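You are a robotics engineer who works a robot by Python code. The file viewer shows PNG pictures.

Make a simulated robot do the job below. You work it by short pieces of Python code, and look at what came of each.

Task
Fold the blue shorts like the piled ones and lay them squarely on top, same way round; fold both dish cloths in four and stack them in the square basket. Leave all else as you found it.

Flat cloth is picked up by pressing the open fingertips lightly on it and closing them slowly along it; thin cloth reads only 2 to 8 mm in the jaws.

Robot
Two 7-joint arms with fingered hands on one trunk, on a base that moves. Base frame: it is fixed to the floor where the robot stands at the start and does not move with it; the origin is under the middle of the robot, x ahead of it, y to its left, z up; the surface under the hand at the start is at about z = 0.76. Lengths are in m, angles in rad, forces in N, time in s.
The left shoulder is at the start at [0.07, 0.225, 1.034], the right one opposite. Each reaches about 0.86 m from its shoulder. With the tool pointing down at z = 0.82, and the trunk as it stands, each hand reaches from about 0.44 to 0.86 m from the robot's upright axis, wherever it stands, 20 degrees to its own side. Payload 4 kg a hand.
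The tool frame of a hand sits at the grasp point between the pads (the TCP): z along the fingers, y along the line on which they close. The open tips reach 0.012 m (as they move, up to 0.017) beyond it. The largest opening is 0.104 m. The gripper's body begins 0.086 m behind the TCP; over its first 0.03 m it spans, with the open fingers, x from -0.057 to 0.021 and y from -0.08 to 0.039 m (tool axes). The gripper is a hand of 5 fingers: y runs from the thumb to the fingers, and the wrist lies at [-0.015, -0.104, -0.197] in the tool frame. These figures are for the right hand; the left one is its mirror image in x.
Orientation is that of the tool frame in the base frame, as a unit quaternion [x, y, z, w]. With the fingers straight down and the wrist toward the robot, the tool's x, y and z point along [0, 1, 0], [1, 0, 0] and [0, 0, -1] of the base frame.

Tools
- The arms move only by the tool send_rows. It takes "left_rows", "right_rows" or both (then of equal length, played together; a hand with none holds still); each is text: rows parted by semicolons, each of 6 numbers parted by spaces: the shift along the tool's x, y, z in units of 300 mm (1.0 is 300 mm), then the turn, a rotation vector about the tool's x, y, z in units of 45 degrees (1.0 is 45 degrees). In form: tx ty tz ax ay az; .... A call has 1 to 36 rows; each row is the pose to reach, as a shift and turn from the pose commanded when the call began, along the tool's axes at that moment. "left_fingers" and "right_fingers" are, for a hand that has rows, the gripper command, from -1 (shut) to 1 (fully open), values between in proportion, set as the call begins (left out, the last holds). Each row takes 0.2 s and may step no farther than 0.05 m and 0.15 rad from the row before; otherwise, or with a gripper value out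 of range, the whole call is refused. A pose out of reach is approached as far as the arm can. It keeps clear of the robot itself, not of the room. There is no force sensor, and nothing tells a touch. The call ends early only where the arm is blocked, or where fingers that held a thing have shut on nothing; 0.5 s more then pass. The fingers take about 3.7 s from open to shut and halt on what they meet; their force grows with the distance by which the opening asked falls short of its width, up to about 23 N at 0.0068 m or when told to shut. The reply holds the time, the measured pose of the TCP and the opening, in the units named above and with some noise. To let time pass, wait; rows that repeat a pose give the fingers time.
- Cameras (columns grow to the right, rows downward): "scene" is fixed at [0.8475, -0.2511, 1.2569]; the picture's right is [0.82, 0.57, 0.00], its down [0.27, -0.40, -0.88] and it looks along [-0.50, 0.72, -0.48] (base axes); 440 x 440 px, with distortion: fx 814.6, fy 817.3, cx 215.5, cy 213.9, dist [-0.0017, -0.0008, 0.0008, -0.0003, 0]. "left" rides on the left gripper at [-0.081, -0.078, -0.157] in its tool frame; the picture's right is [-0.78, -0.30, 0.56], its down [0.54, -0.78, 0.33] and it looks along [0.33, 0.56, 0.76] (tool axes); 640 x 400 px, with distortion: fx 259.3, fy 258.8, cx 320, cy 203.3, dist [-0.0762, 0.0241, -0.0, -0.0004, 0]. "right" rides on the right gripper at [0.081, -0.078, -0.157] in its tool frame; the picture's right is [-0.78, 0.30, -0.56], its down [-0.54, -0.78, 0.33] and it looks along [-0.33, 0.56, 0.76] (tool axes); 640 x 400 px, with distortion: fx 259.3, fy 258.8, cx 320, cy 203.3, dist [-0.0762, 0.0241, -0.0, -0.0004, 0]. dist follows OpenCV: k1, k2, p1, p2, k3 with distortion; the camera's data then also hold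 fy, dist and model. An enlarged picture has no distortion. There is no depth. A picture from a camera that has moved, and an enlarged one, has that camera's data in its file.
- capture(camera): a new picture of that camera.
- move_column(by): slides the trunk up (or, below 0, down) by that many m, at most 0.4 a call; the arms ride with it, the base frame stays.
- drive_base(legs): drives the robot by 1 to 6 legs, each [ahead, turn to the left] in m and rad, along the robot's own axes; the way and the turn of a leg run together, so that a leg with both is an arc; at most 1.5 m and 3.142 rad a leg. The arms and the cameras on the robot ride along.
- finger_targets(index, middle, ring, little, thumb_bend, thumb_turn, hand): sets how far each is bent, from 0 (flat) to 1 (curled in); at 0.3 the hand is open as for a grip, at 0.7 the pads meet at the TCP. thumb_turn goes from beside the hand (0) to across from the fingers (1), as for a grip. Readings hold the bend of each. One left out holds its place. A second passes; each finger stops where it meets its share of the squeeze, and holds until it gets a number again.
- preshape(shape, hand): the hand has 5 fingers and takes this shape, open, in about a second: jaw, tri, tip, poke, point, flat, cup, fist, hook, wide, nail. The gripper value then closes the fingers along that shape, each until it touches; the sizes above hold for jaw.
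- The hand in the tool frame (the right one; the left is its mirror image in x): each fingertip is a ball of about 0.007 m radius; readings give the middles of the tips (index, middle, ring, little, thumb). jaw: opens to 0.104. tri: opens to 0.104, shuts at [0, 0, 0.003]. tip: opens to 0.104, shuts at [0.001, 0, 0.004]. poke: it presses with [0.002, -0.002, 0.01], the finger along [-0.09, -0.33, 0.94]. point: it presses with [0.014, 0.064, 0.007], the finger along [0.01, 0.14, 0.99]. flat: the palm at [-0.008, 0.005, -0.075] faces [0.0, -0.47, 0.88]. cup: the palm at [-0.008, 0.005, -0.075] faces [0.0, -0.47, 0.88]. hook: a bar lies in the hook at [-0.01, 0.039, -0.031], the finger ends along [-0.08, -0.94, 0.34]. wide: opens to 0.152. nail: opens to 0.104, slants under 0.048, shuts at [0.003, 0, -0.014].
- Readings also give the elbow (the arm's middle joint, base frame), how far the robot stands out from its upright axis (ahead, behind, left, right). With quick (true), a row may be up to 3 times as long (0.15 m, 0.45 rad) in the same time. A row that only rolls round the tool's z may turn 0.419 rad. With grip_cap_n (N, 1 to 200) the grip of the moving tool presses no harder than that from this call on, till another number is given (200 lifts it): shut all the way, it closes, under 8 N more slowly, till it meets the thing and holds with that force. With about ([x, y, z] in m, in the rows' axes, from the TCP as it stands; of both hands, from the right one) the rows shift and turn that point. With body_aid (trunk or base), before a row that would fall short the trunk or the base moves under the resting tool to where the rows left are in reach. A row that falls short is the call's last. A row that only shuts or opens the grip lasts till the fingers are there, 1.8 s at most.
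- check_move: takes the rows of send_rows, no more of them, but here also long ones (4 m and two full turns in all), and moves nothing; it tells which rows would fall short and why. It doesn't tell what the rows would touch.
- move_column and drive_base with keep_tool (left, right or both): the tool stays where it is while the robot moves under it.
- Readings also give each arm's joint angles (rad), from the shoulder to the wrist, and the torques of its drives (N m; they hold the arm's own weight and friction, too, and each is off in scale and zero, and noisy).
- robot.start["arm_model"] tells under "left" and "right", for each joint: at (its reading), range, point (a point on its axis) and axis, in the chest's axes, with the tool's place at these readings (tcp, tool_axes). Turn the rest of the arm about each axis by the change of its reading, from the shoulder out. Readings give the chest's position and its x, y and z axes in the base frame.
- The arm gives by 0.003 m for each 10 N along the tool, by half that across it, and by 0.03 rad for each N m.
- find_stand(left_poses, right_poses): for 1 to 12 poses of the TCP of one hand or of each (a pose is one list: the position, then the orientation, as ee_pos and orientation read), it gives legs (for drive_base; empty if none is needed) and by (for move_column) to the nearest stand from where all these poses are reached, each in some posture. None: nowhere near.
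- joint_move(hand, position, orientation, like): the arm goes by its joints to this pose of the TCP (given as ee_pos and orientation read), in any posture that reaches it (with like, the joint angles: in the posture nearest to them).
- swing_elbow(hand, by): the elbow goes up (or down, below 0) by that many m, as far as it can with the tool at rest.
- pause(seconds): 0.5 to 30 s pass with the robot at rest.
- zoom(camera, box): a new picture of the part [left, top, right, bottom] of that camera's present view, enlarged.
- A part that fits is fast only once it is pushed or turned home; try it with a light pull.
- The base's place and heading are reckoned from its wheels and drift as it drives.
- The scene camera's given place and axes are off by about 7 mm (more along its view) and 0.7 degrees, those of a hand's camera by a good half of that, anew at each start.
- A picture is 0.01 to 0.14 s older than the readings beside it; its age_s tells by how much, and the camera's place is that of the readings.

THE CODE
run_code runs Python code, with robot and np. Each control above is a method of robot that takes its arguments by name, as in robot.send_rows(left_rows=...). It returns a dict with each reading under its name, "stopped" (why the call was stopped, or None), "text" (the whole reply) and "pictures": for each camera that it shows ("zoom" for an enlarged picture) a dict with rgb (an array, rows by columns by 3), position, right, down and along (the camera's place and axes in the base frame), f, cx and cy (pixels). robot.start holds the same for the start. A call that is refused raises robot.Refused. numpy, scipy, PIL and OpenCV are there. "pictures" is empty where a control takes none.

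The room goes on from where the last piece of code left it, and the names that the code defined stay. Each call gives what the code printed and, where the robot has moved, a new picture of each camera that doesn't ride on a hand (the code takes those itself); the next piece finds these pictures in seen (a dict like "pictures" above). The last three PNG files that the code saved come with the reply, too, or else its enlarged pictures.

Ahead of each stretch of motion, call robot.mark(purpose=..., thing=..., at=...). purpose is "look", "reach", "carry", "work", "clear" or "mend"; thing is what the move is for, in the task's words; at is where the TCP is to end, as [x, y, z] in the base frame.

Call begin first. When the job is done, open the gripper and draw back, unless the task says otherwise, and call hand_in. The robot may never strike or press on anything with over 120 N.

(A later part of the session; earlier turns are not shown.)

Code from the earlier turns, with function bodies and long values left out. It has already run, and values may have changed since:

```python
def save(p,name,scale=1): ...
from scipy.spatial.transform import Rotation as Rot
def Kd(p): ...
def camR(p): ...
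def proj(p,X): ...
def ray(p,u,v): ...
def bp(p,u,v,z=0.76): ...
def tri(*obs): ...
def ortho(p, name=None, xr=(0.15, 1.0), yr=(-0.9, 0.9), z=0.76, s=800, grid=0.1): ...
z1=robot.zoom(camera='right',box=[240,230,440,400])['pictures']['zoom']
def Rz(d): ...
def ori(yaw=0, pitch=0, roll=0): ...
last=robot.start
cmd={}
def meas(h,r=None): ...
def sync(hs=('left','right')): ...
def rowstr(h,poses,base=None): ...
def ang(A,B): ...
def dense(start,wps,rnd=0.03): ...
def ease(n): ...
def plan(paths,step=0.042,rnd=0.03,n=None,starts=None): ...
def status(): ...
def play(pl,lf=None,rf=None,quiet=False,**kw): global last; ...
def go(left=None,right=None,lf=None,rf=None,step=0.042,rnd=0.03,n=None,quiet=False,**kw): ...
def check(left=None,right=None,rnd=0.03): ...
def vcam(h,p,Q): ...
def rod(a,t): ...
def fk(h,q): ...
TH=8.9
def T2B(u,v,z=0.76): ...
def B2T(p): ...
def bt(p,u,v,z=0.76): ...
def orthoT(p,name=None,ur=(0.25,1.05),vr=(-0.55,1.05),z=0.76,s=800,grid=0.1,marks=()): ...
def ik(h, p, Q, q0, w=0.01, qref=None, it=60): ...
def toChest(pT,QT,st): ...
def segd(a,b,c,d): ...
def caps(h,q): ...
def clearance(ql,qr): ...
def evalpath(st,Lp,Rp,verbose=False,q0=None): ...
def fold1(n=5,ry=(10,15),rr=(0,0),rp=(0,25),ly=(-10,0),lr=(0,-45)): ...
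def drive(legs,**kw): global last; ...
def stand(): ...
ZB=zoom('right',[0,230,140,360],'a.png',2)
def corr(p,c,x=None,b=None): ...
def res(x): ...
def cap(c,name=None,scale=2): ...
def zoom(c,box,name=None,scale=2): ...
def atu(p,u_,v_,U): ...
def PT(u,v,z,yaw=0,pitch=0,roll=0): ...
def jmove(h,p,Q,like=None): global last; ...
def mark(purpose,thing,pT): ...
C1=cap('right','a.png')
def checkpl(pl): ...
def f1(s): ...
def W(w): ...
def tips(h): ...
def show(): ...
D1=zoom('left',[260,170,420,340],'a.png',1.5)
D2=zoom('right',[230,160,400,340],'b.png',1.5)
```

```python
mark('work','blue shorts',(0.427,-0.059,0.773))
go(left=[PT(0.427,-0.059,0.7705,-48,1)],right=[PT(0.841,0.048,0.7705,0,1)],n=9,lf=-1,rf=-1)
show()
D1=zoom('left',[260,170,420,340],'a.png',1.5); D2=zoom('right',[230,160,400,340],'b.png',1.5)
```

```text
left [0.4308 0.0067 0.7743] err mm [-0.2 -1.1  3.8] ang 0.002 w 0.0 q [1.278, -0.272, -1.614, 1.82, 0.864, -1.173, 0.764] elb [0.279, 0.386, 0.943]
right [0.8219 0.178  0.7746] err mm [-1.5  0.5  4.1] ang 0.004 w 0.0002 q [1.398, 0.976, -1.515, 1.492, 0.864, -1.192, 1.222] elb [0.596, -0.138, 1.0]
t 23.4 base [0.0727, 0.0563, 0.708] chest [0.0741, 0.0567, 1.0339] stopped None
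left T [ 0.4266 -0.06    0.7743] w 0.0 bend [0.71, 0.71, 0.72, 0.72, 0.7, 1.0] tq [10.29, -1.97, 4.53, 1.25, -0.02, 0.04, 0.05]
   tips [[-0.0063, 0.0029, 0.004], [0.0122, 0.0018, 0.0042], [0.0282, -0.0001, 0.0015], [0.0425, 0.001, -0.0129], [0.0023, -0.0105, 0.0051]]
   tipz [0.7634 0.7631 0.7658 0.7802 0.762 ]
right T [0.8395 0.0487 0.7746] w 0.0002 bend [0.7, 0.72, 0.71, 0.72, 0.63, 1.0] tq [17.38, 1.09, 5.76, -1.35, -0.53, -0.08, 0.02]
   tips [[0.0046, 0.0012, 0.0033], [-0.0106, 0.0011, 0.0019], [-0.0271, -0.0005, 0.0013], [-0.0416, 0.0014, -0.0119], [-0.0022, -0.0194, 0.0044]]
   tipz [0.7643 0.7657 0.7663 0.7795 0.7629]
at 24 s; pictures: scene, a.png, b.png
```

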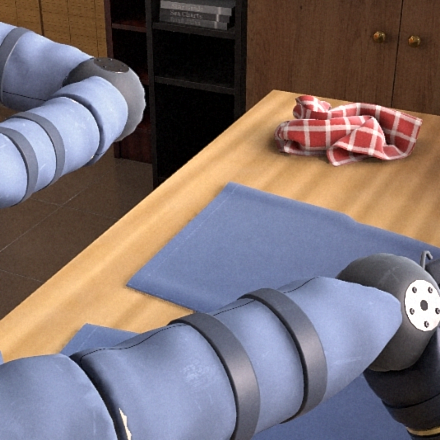

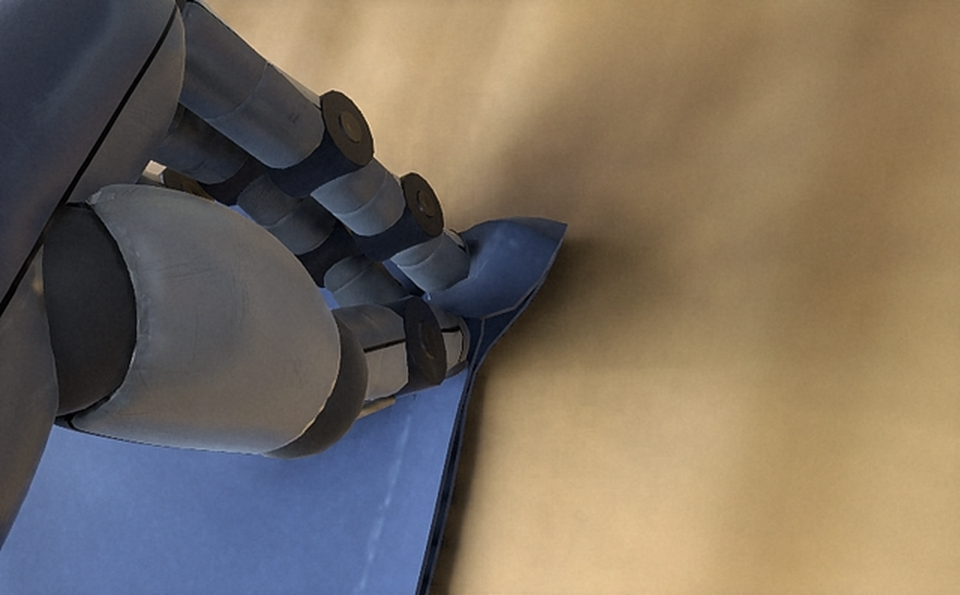

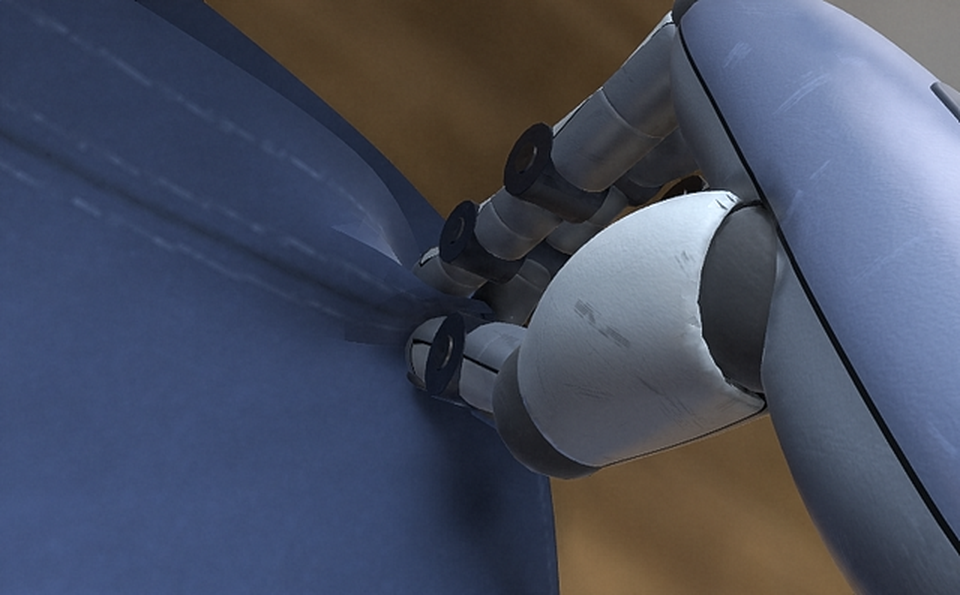

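```python
def f1(s):
    a=np.pi*s
    r=PT(0.841,0.225-0.177*np.cos(a),0.774+0.012*s+0.145*np.sin(a),0+5*s,1+21*s,0)
    l=PT(0.427,0.225-0.285*np.cos(a),0.774+0.02*s+0.225*np.sin(a),-48+83*s**1.5,1-s,-40*s)
    return l,r
def arc(f,s0,s1,k=12):
    ss=np.linspace(s0,s1,k+1)[1:]; o=[f(s) for s in ss]
    return [a for a,b in o],[b for a,b in o]
mark('work','blue shorts',(0.427,0.51,0.795))
l,r=arc(f1,0,0.25)
go(left=l,right=r,step=0.03,rnd=0)
show()
D1=cap('left','a.png',1.5); D2=cap('right','b.png',1.5)
```

```text
left [0.4181 0.0883 0.9391] err mm [-0.1 -1.   1. ] ang 0.005 w 0.0 q [1.819, 0.021, -1.442, 1.965, 1.464, -1.023, 0.922] elb [0.233, 0.471, 1.116]
right [0.8146 0.2278 0.8799] err mm [-0.8 -1.   0.4] ang 0.005 w 0.0 q [1.588, 0.878, -1.496, 1.506, 0.88, -1.365, 1.206] elb [0.603, -0.104, 1.038]
t 25.9 base [0.0727, 0.0563, 0.708] chest [0.0752, 0.0569, 1.032] stopped None
left T [0.4267 0.0226 0.9391] w 0.0 bend [0.7, 0.71, 0.72, 0.72, 0.7, 1.0] tq [12.3, 1.47, 7.07, -1.94, -0.15, 0.52, 0.08]
   tips [[-0.0063, 0.0029, 0.004], [0.009, 0.0015, 0.0041], [0.0282, -0.0001, 0.0015], [0.0425, 0.001, -0.0129], [0.0018, -0.0088, 0.0029]]
   tipz [0.9293 0.9265 0.9257 0.9373 0.9288]
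right T [0.84   0.099  0.8799] w 0.0 bend [0.71, 0.71, 0.71, 0.72, 0.66, 1.0] tq [23.28, -0.12, 9.11, -0.77, -1.12, 0.51, 0.16]
   tips [[0.006, -0.0005, 0.0034], [-0.0092, 0.0012, 0.0037], [-0.0271, -0.0005, 0.0013], [-0.0416, 0.0014, -0.0119], [0.0002, -0.0149, 0.0032]]
   tipz [0.8695 0.8694 0.8716 0.885  0.8681]
at 27 s; pictures: scene, a.png, b.png
```

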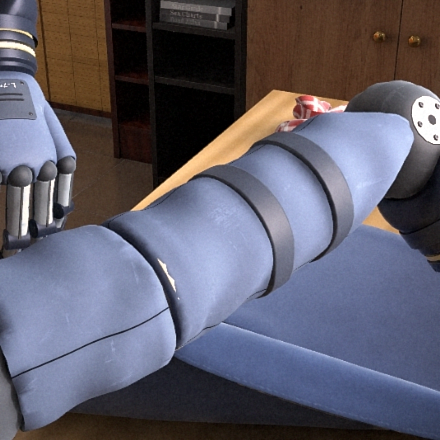

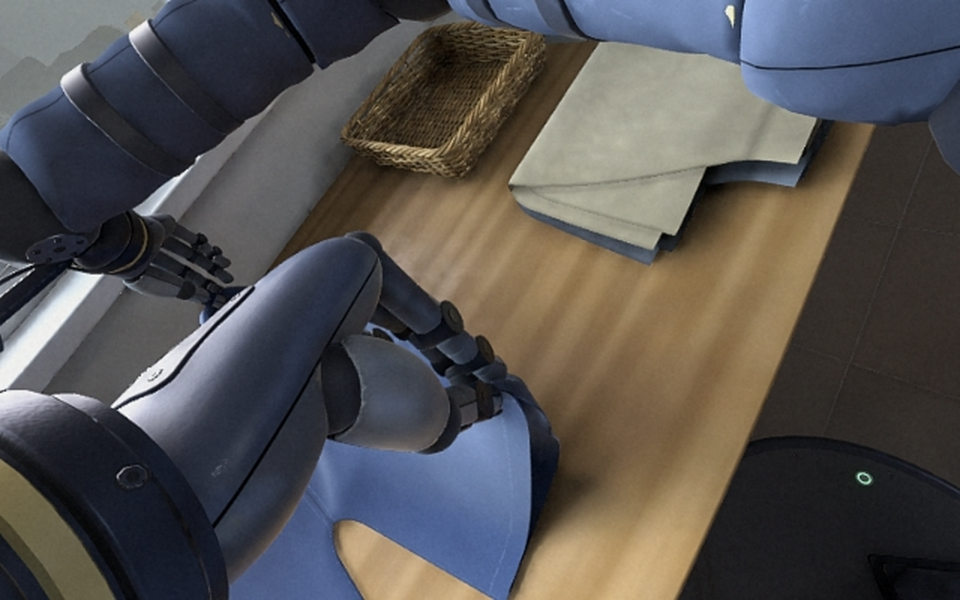

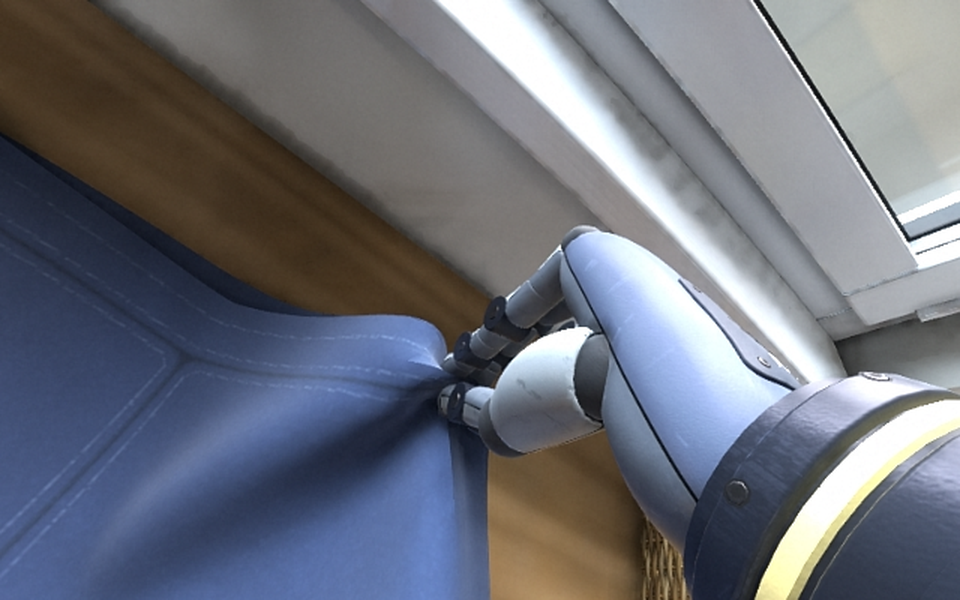

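```python
l,r=arc(f1,0.25,0.85,20)
go(left=l,right=r,step=0.035,rnd=0)
D1=cap('left','a.png',1.5); D2=cap('right','b.png',1.5)
```

```text
left [0.3473 0.539  0.8935] err mm [-0.5 -0.2  0.4] ang 0.006 w 0.0 q [1.417, 1.201, -1.335, 1.943, 1.709, -0.836, 0.628] elb [-0.11, 0.59, 1.016]
right [0.7707 0.5072 0.8509] err mm [-1.  -1.   0.9] ang 0.004 w 0.0 q [1.524, -0.009, -1.571, 0.569, 0.62, -1.127, 1.304] elb [0.51, 0.163, 1.017]
t 31.0 base [0.0727, 0.0563, 0.708] chest [0.0753, 0.0569, 1.0321] stopped None
at 32 s; pictures: scene, a.png, b.png
```

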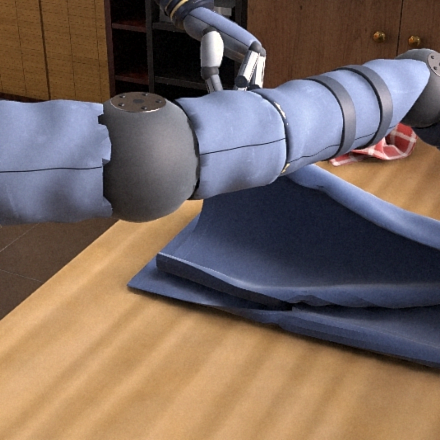

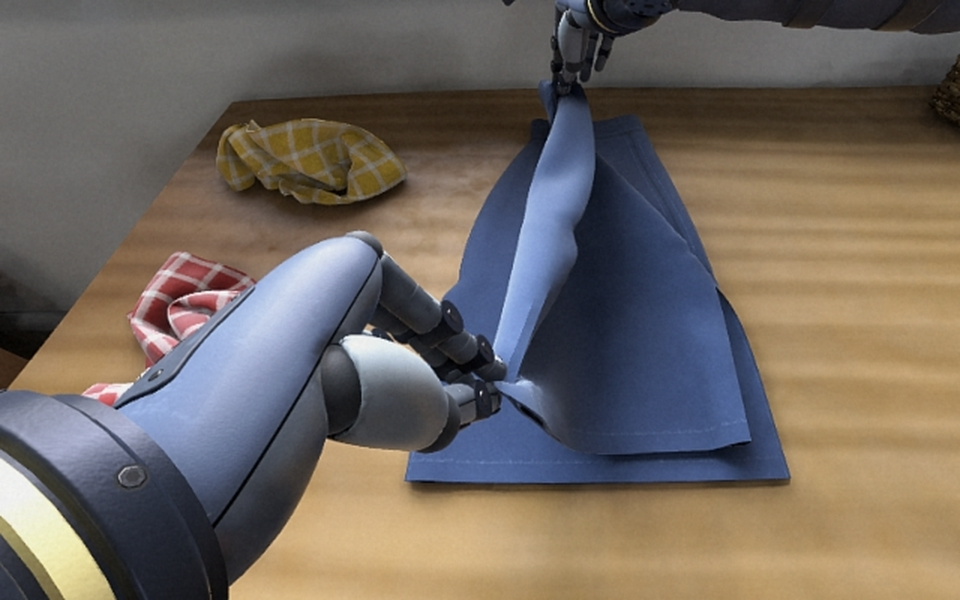

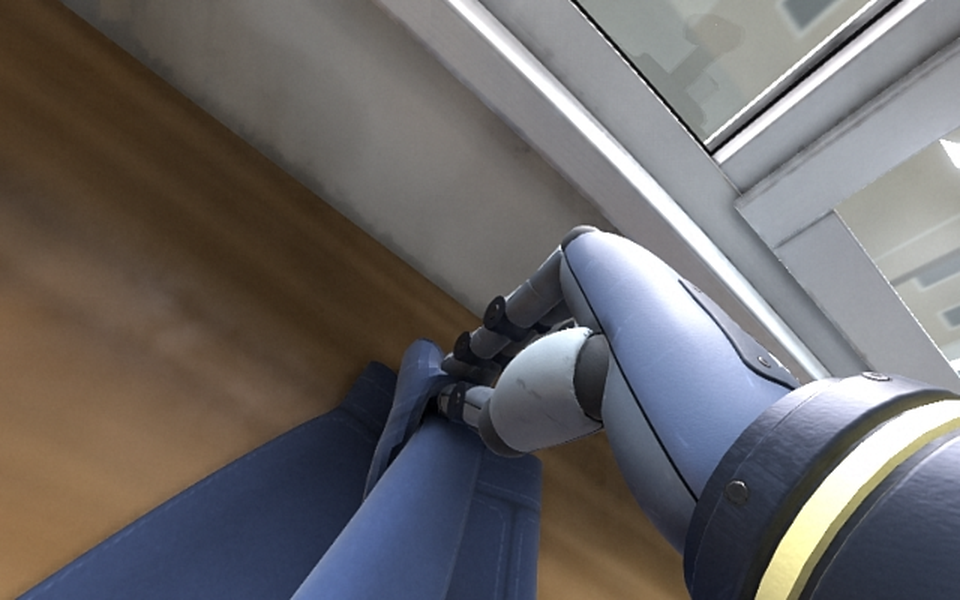

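```python
E1=zoom('left',[250,30,550,350],'a.png',2)
orthoT(D1,'b.png',(0.35,0.95),(0.1,0.7),0.767,1500,0.05)
E2=zoom('left',[330,20,450,140],'c.png',2)
```

```text
at 32 s; pictures: a.png, b.png, c.png
```

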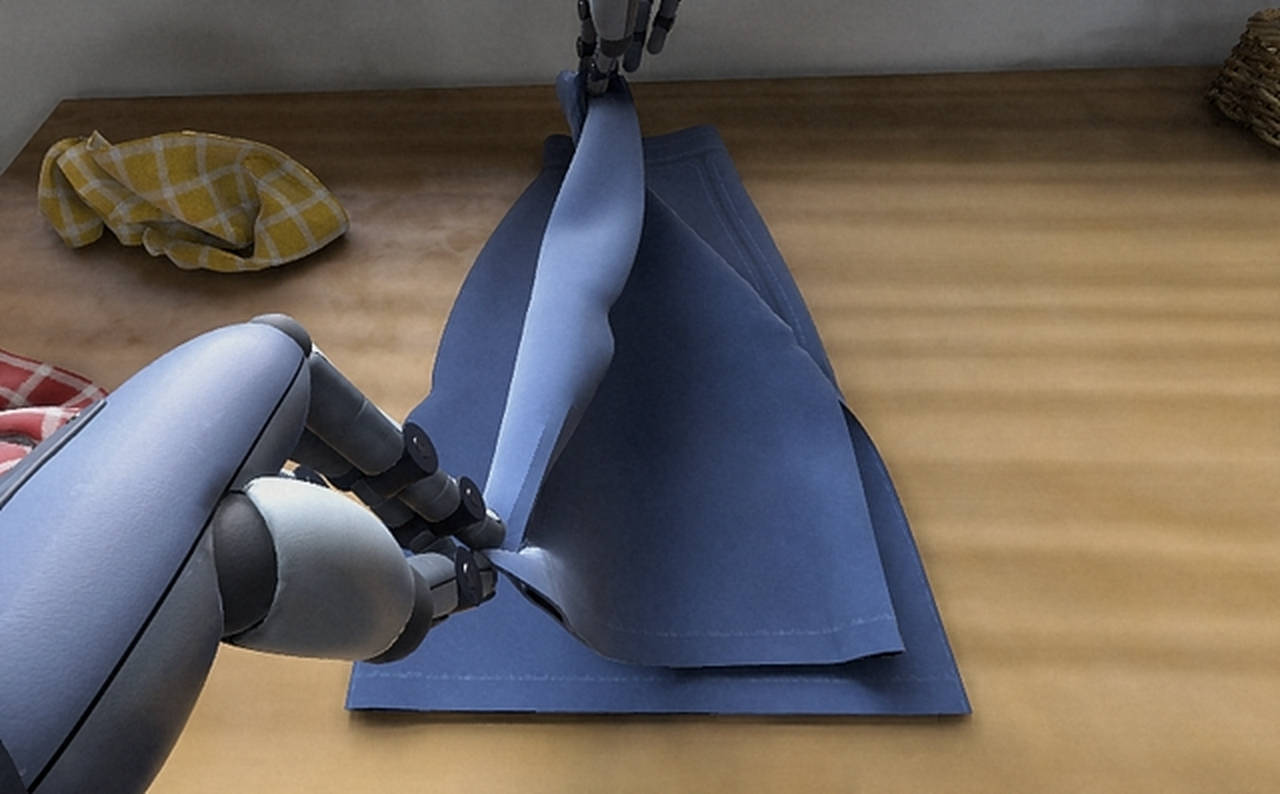

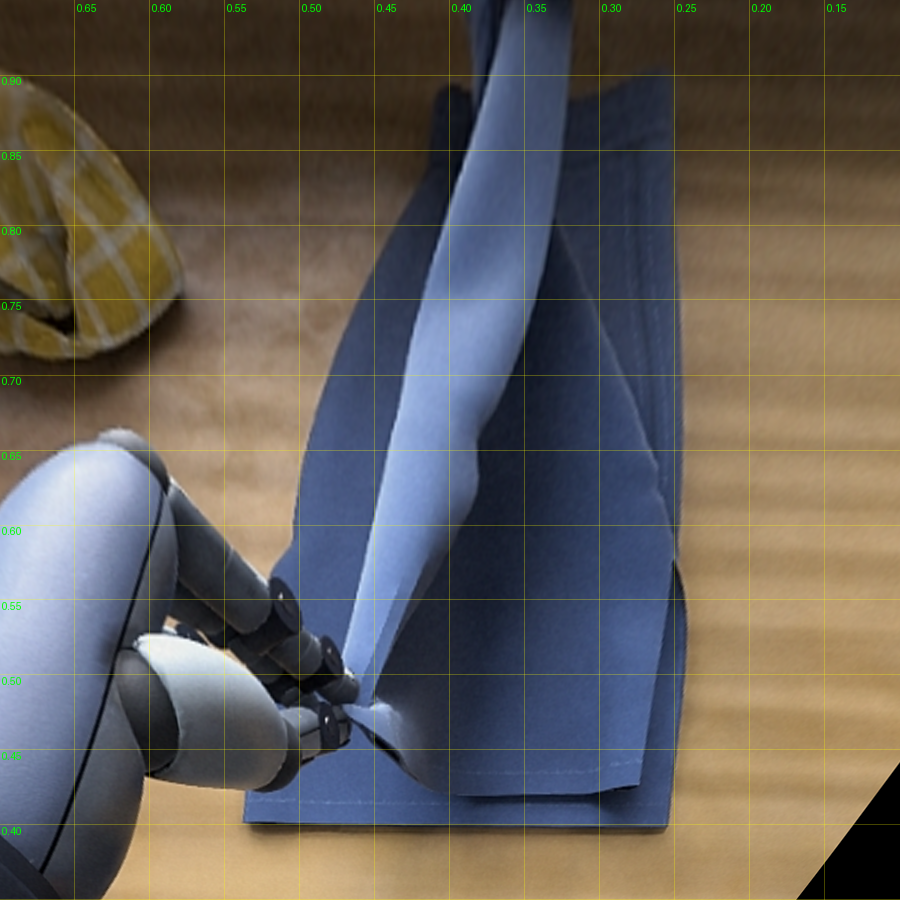

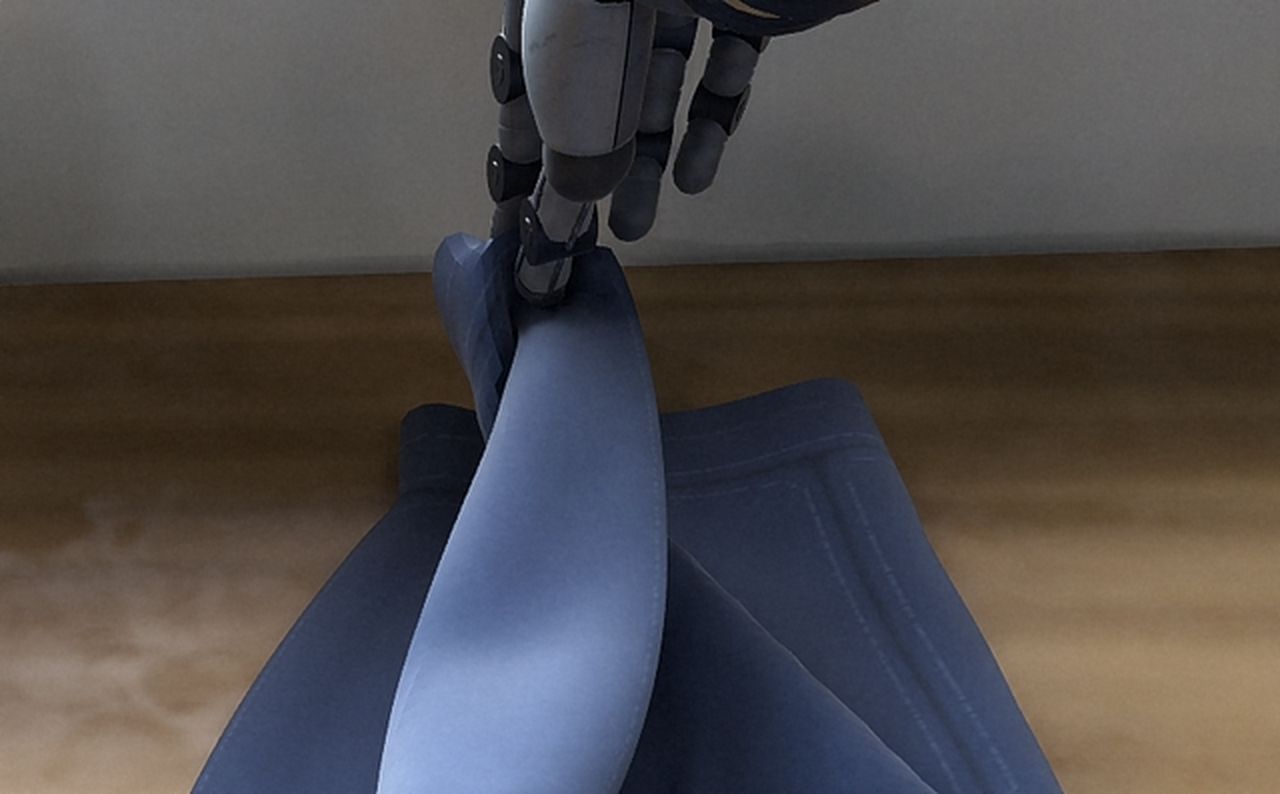

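```python
def RT(Q,axis,deg): # rotate about a table axis
    a=Rz(TH)@np.array(axis,float); return Rot.from_rotvec(a/np.linalg.norm(a)*np.radians(deg)).as_matrix()@Q
pL,QL=cmd['left']; pR,QR=cmd['right']
l=[(T2B(0.418,0.492,0.805),RT(RT(QL,[0,0,1],-15),[1,0,0],-22))]
for rr in (-20,-12,0):
    r=[PT(0.838,0.378,0.80,5,25,rr)]
    print(rr); check(left=l,right=r)
```

```text
-20
right hand would fall short: row 5, 6 (row 5: the arm is stretched; short by 0.007 m and 0.052 rad; the last pose is in reach with the trunk moved by -0.1 m; with body_aid the robot looks for a place from which the rows are in reach)
left fingertips at the last pose, as now bent (base frame): [[0.341, 0.544, 0.808], [0.336, 0.552, 0.795], [0.333, 0.564, 0.783], [0.331, 0.584, 0.777], [0.329, 0.548, 0.802]]
right fingertips at the last pose, as now bent (base frame): [[0.769, 0.508, 0.796], [0.774, 0.493, 0.801], [0.775, 0.477, 0.809], [0.773, 0.467, 0.826], [0.758, 0.496, 0.793]]
-12
every row is in reach
left fingertips at the last pose, as now bent (base frame): [[0.341, 0.544, 0.808], [0.336, 0.552, 0.795], [0.333, 0.564, 0.783], [0.331, 0.584, 0.777], [0.329, 0.548, 0.802]]
right fingertips at the last pose, as now bent (base frame): [[0.768, 0.509, 0.797], [0.774, 0.494, 0.8], [0.776, 0.476, 0.806], [0.774, 0.463, 0.821], [0.757, 0.497, 0.792]]
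0
every row is in reach
left fingertips at the last pose, as now bent (base frame): [[0.341, 0.544, 0.808], [0.336, 0.552, 0.795], [0.333, 0.564, 0.783], [0.331, 0.584, 0.777], [0.329, 0.548, 0.802]]
right fingertips at the last pose, as now bent (base frame): [[0.768, 0.509, 0.798], [0.773, 0.494, 0.798], [0.776, 0.476, 0.8], [0.775, 0.46, 0.812], [0.757, 0.499, 0.792]]
at 32 s; pictures: scene
```

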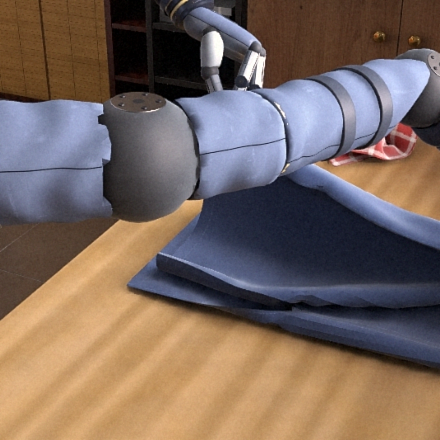

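```python
l=[(T2B(0.418,0.492,0.808),RT(RT(QL,[0,0,1],-15),[1,0,0],-22))]
r=[PT(0.838,0.378,0.80,5,25,-12)]
go(left=l,right=r,step=0.025)
D1=cap('left','a.png',2); D2=cap('right','b.png',1.5)
orthoT(D1,'c.png',(0.35,0.95),(0.1,0.7),0.772,1500,0.05)
```

```text
left [0.3367 0.5503 0.8087] err mm [-0.1 -0.4  0.7] ang 0.002 w 0.0 q [1.031, 1.07, -1.19, 1.501, 2.407, -0.972, -0.188] elb [-0.084, 0.5861, 0.949]
right [0.7684 0.5024 0.8012] err mm [-1.  -0.7  1.2] ang 0.006 w 0.0 q [1.433, -0.131, -1.684, 0.41, 0.48, -1.101, 1.281] elb [0.478, 0.188, 0.985]
t 33.4 base [0.0727, 0.0563, 0.708] chest [0.0752, 0.0569, 1.0321] stopped None
at 34 s; pictures: scene, a.png, b.png, c.png
```

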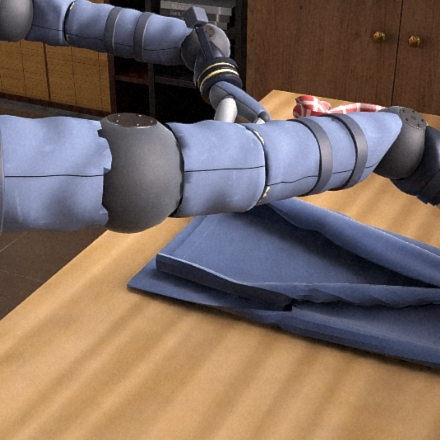

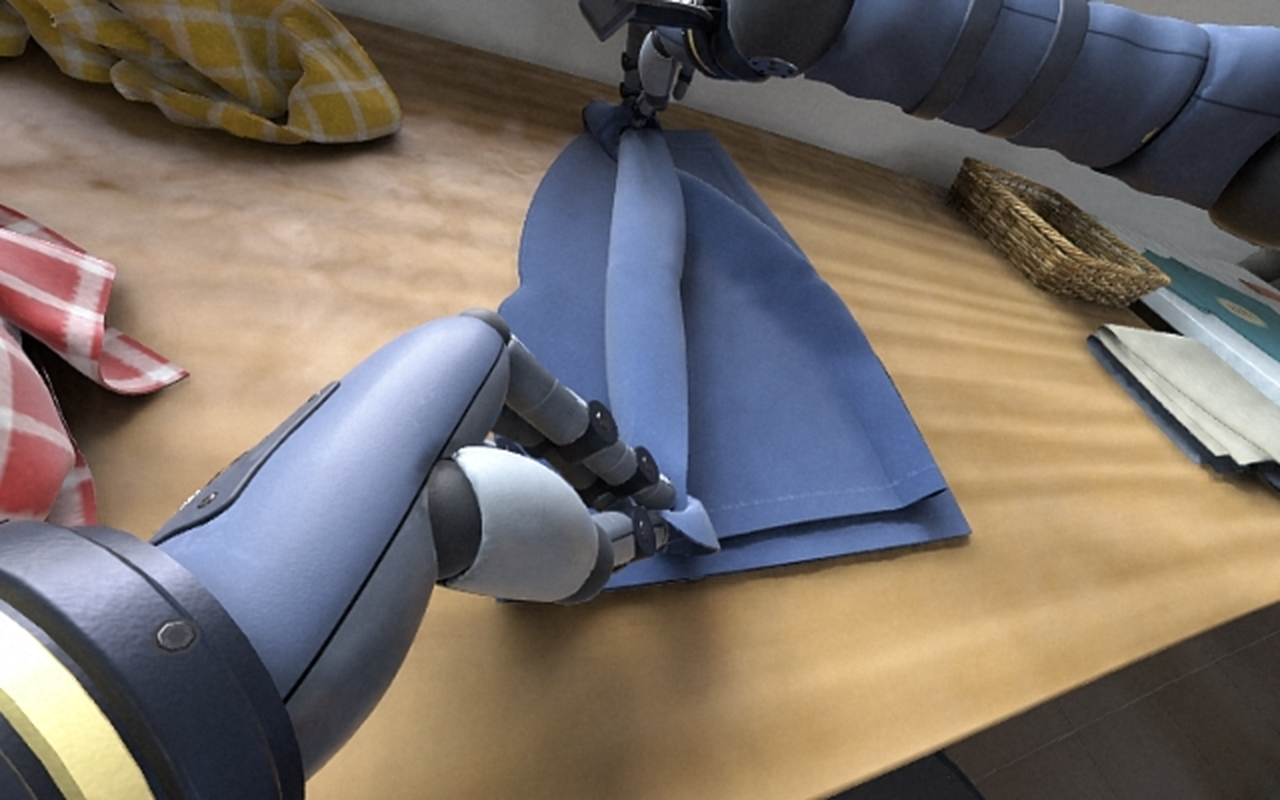

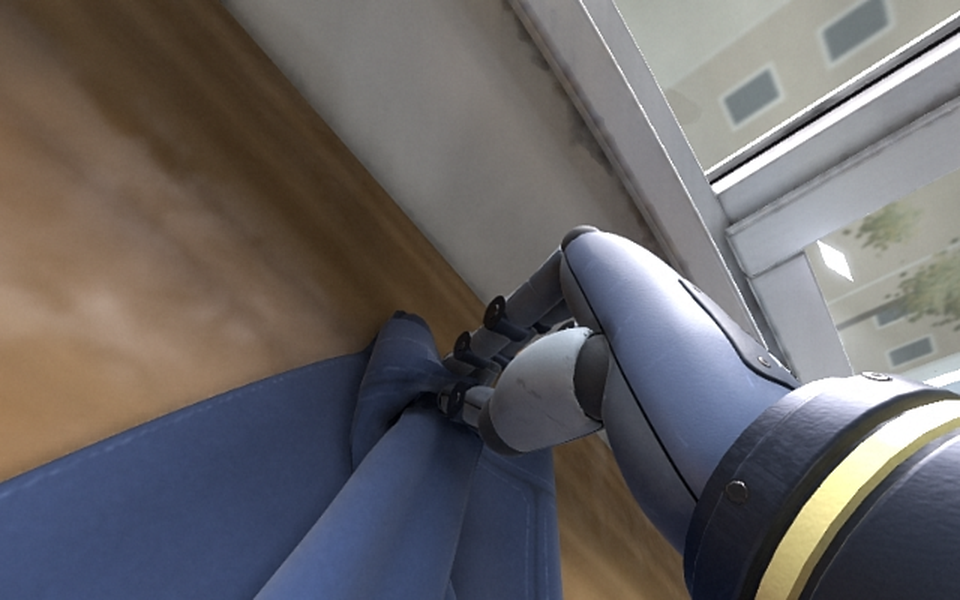

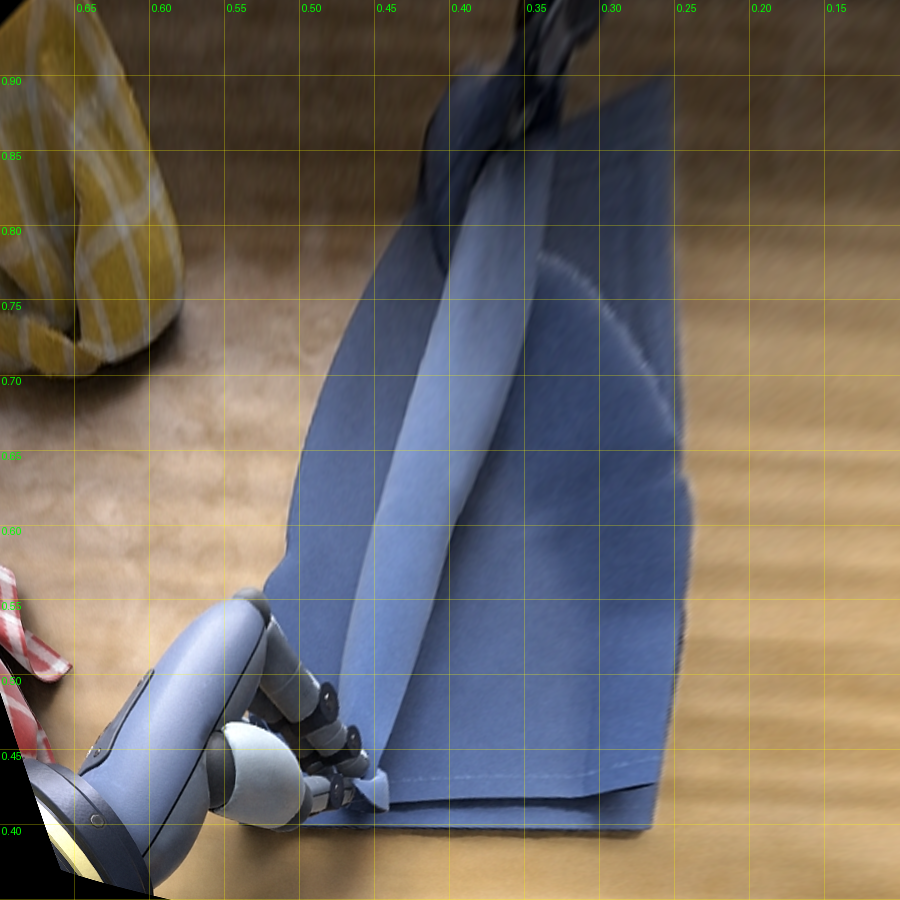

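```python
mark('clear','blue shorts',(0.40,0.53,0.93))
pL,QL=cmd['left']
go(left=[(pL,QL)],lf=W(0.04),n=5,quiet=True)
go(left=[(T2B(0.415,0.545,0.83),QL),PT(0.42,0.50,0.95,15,-5,-32)],lf=W(0.05))
D1=cap('left','a.png',2); D2=cap('right','b.png',1.5)
orthoT(D1,'c.png',(0.35,0.95),(0.1,0.7),0.772,1500,0.05)
```

```text
left [0.3365 0.5585 0.9508] err mm [-1.1 -0.5  0.8] ang 0.005 w 0.0483 q [1.548, 1.14, -1.283, 1.782, 1.885, -1.108, 0.489] elb [-0.09, 0.596, 1.035]
right [0.7685 0.5026 0.8014] err mm [-0.9 -0.5  1.4] ang 0.006 w 0.0 q [1.429, -0.134, -1.684, 0.401, 0.478, -1.096, 1.281] elb [0.477, 0.189, 0.986]
t 37.4 base [0.0727, 0.0563, 0.708] chest [0.0751, 0.0568, 1.0333] stopped None
at 37 s; pictures: scene, a.png, b.png, c.png
```

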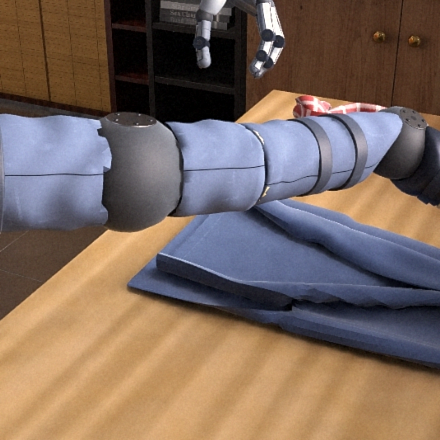

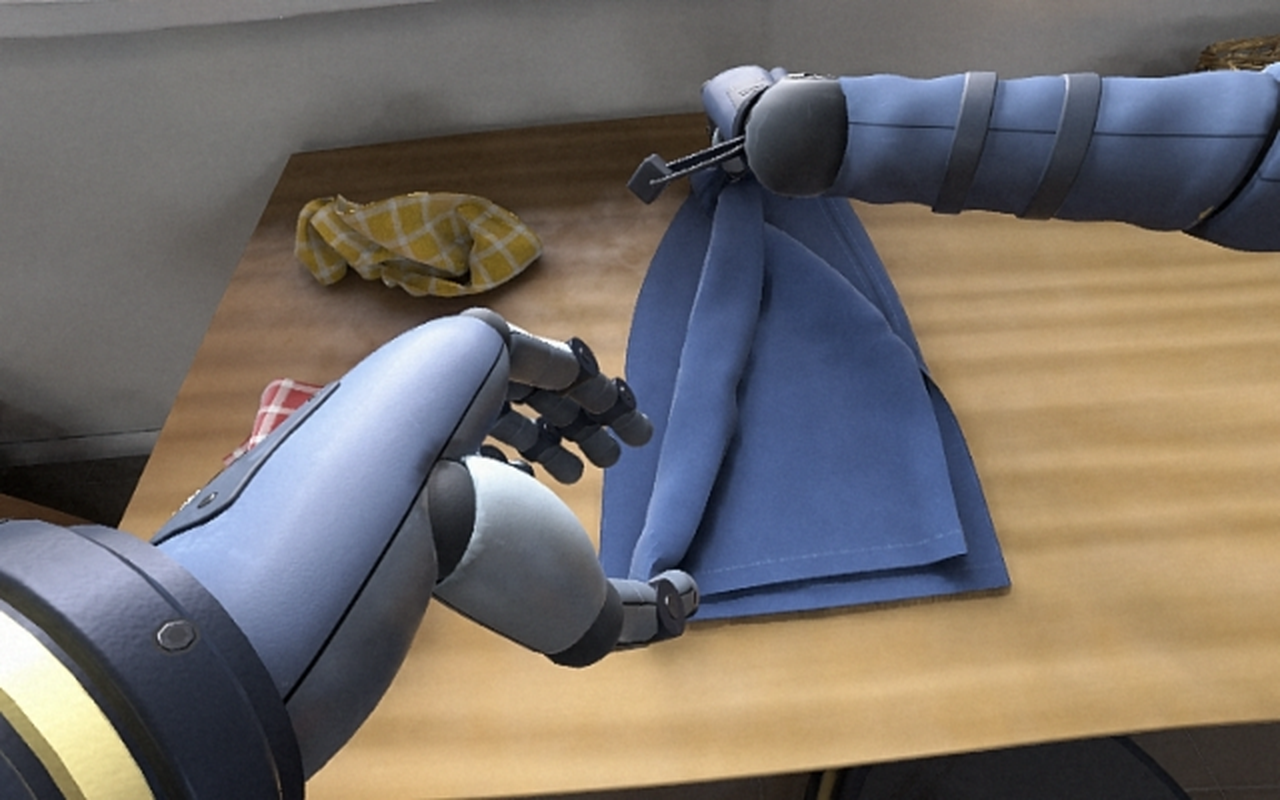

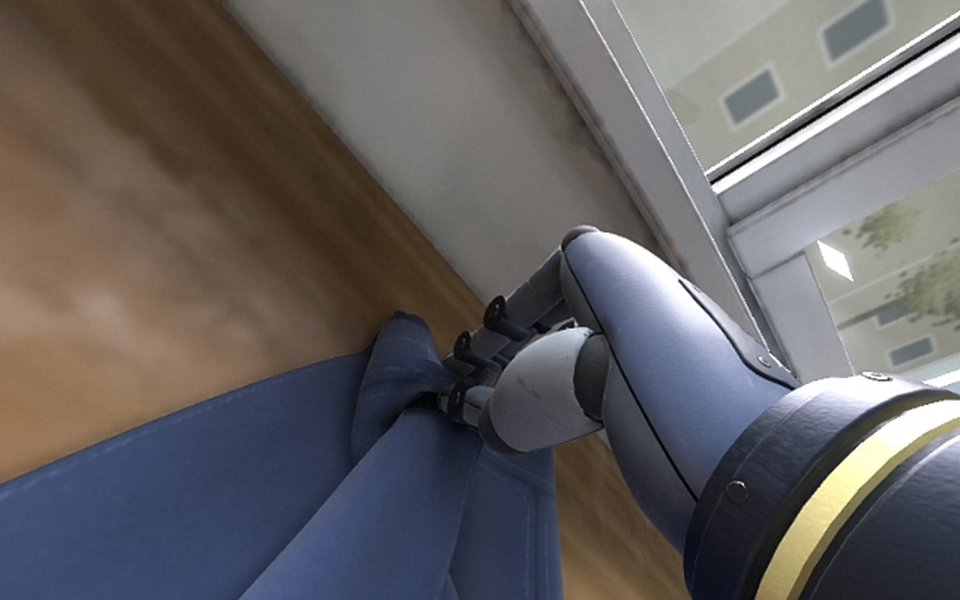

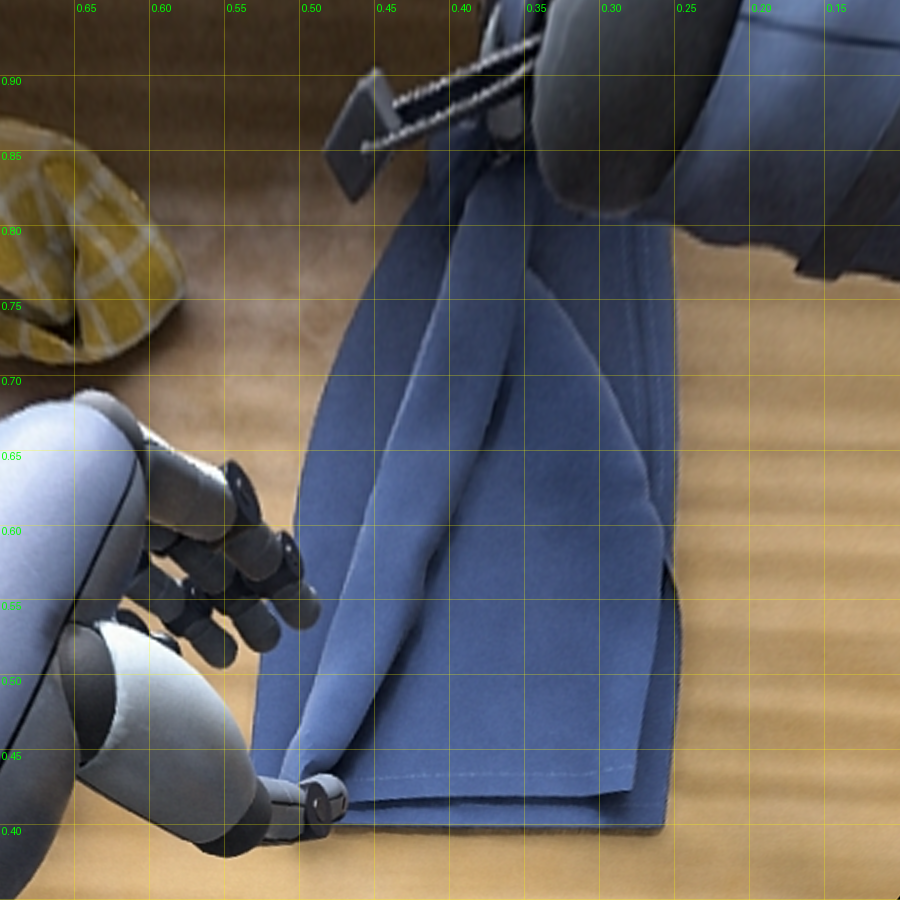

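```python
mark('mend','blue shorts',(0.845,0.335,0.80))
r=[PT(0.843,0.34,0.855,5,22,-15),PT(0.845,0.285,0.865,5,18,-25)]
check(right=r)
go(right=r,step=0.025)
D1=cap('left','a.png',2); D2=cap('right','b.png',1.5)
orthoT(D1,'c.png',(0.35,0.95),(0.1,0.7),0.772,1500,0.05)
```

```text
every row is in reach
right fingertips at the last pose, as now bent (base frame): [[0.79, 0.416, 0.86], [0.794, 0.402, 0.867], [0.796, 0.387, 0.876], [0.795, 0.378, 0.894], [0.778, 0.405, 0.859]]
left [0.3367 0.5586 0.9504] err mm [-0.9 -0.4  0.4] ang 0.005 w 0.0483 q [1.545, 1.14, -1.281, 1.78, 1.887, -1.107, 0.485] elb [-0.09, 0.596, 1.035]
right [0.7907 0.4116 0.8658] err mm [-0.  -0.7  0.8] ang 0.005 w 0.0 q [1.581, 0.154, -1.686, 0.829, 0.625, -1.403, 1.045] elb [0.545, 0.122, 1.035]
t 39.2 base [0.0727, 0.0563, 0.708] chest [0.0752, 0.0568, 1.0336] stopped None
at 39 s; pictures: scene, a.png, b.png, c.png
```

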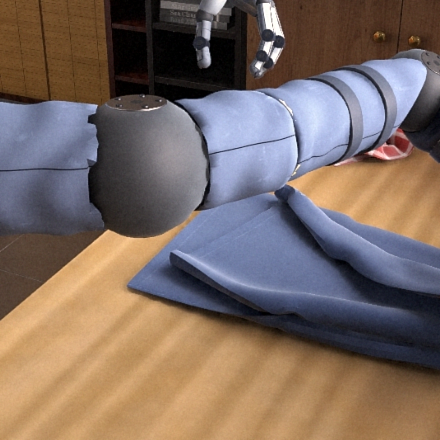

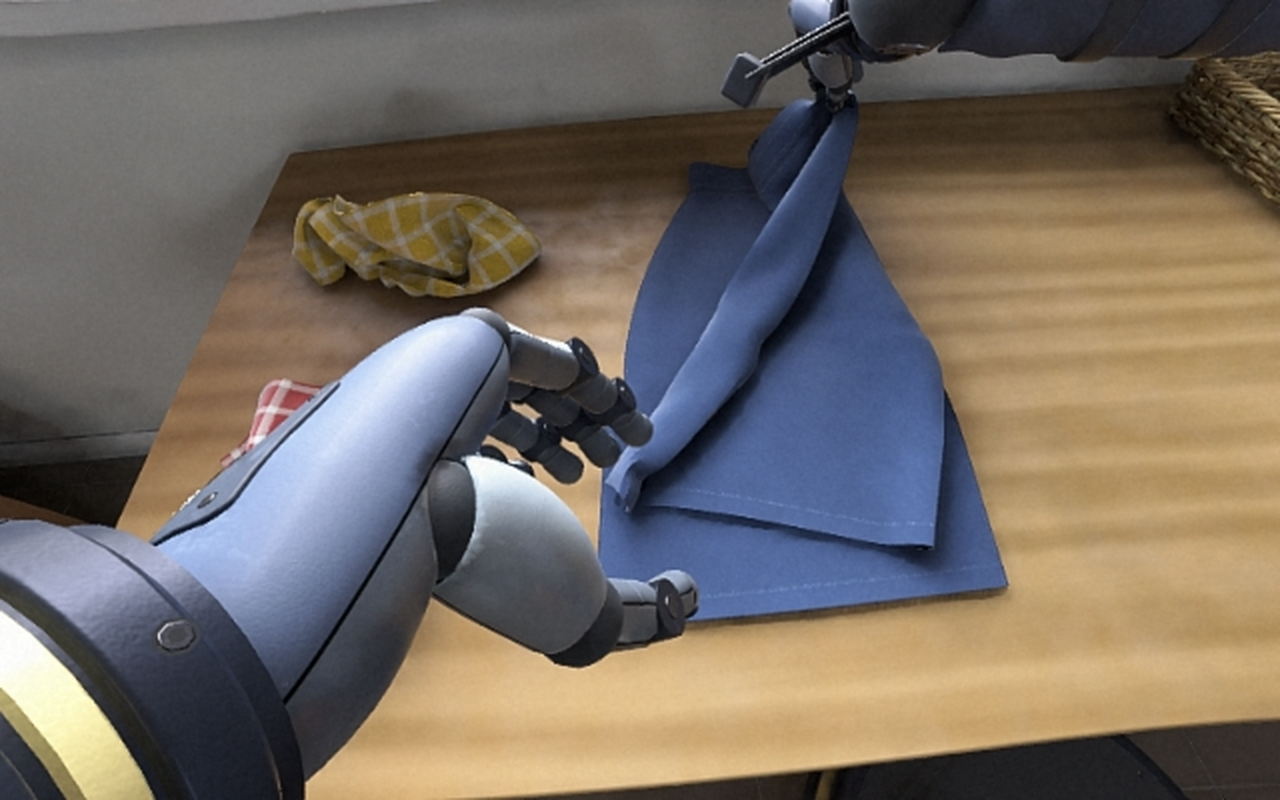

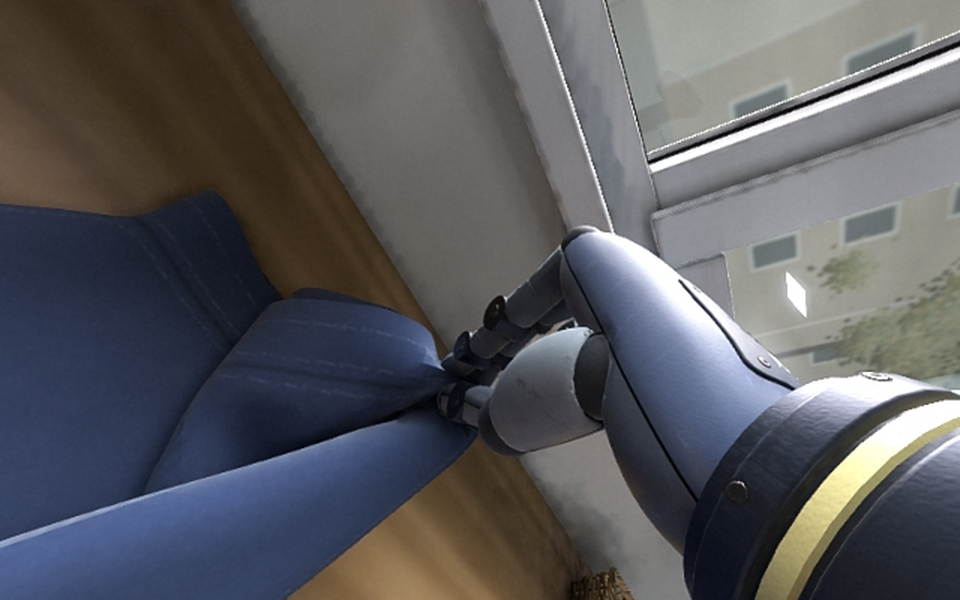

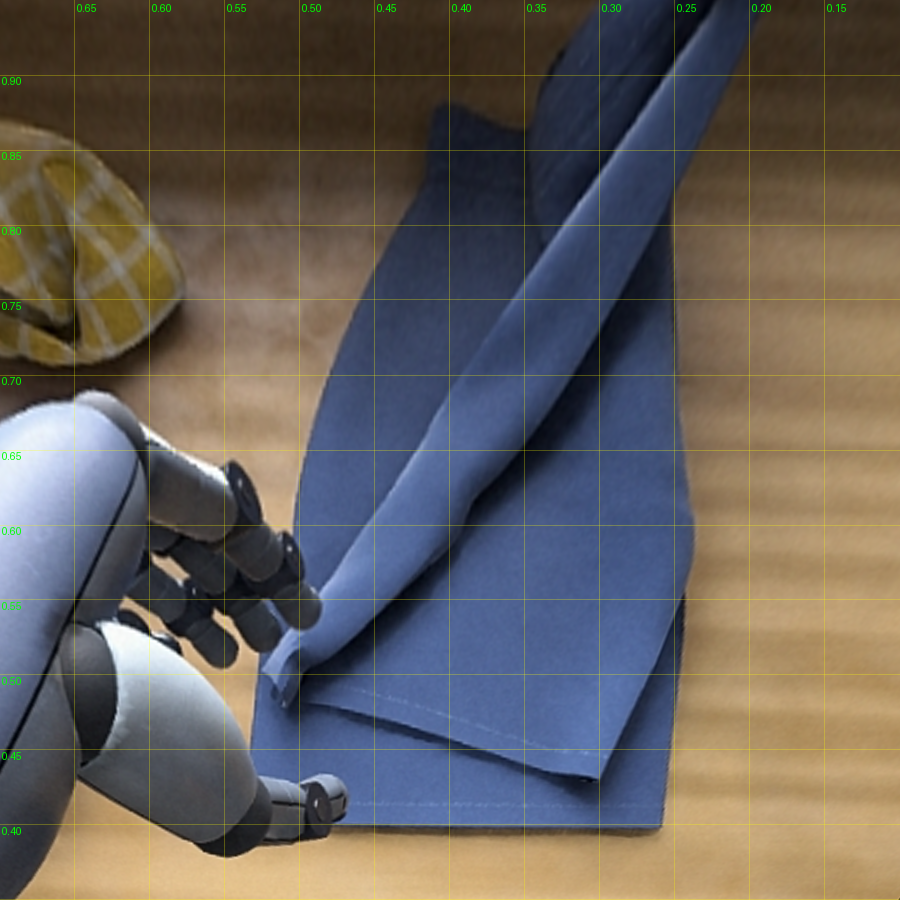

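```python
E1=zoom('left',[285,205,365,275],'a.png',1.5)
E2=zoom('scene',[240,160,440,360],'b.png',2)
E3=zoom('left',[330,30,470,160],'c.png',2)
```

```text
at 39 s; pictures: a.png, b.png, c.png
```

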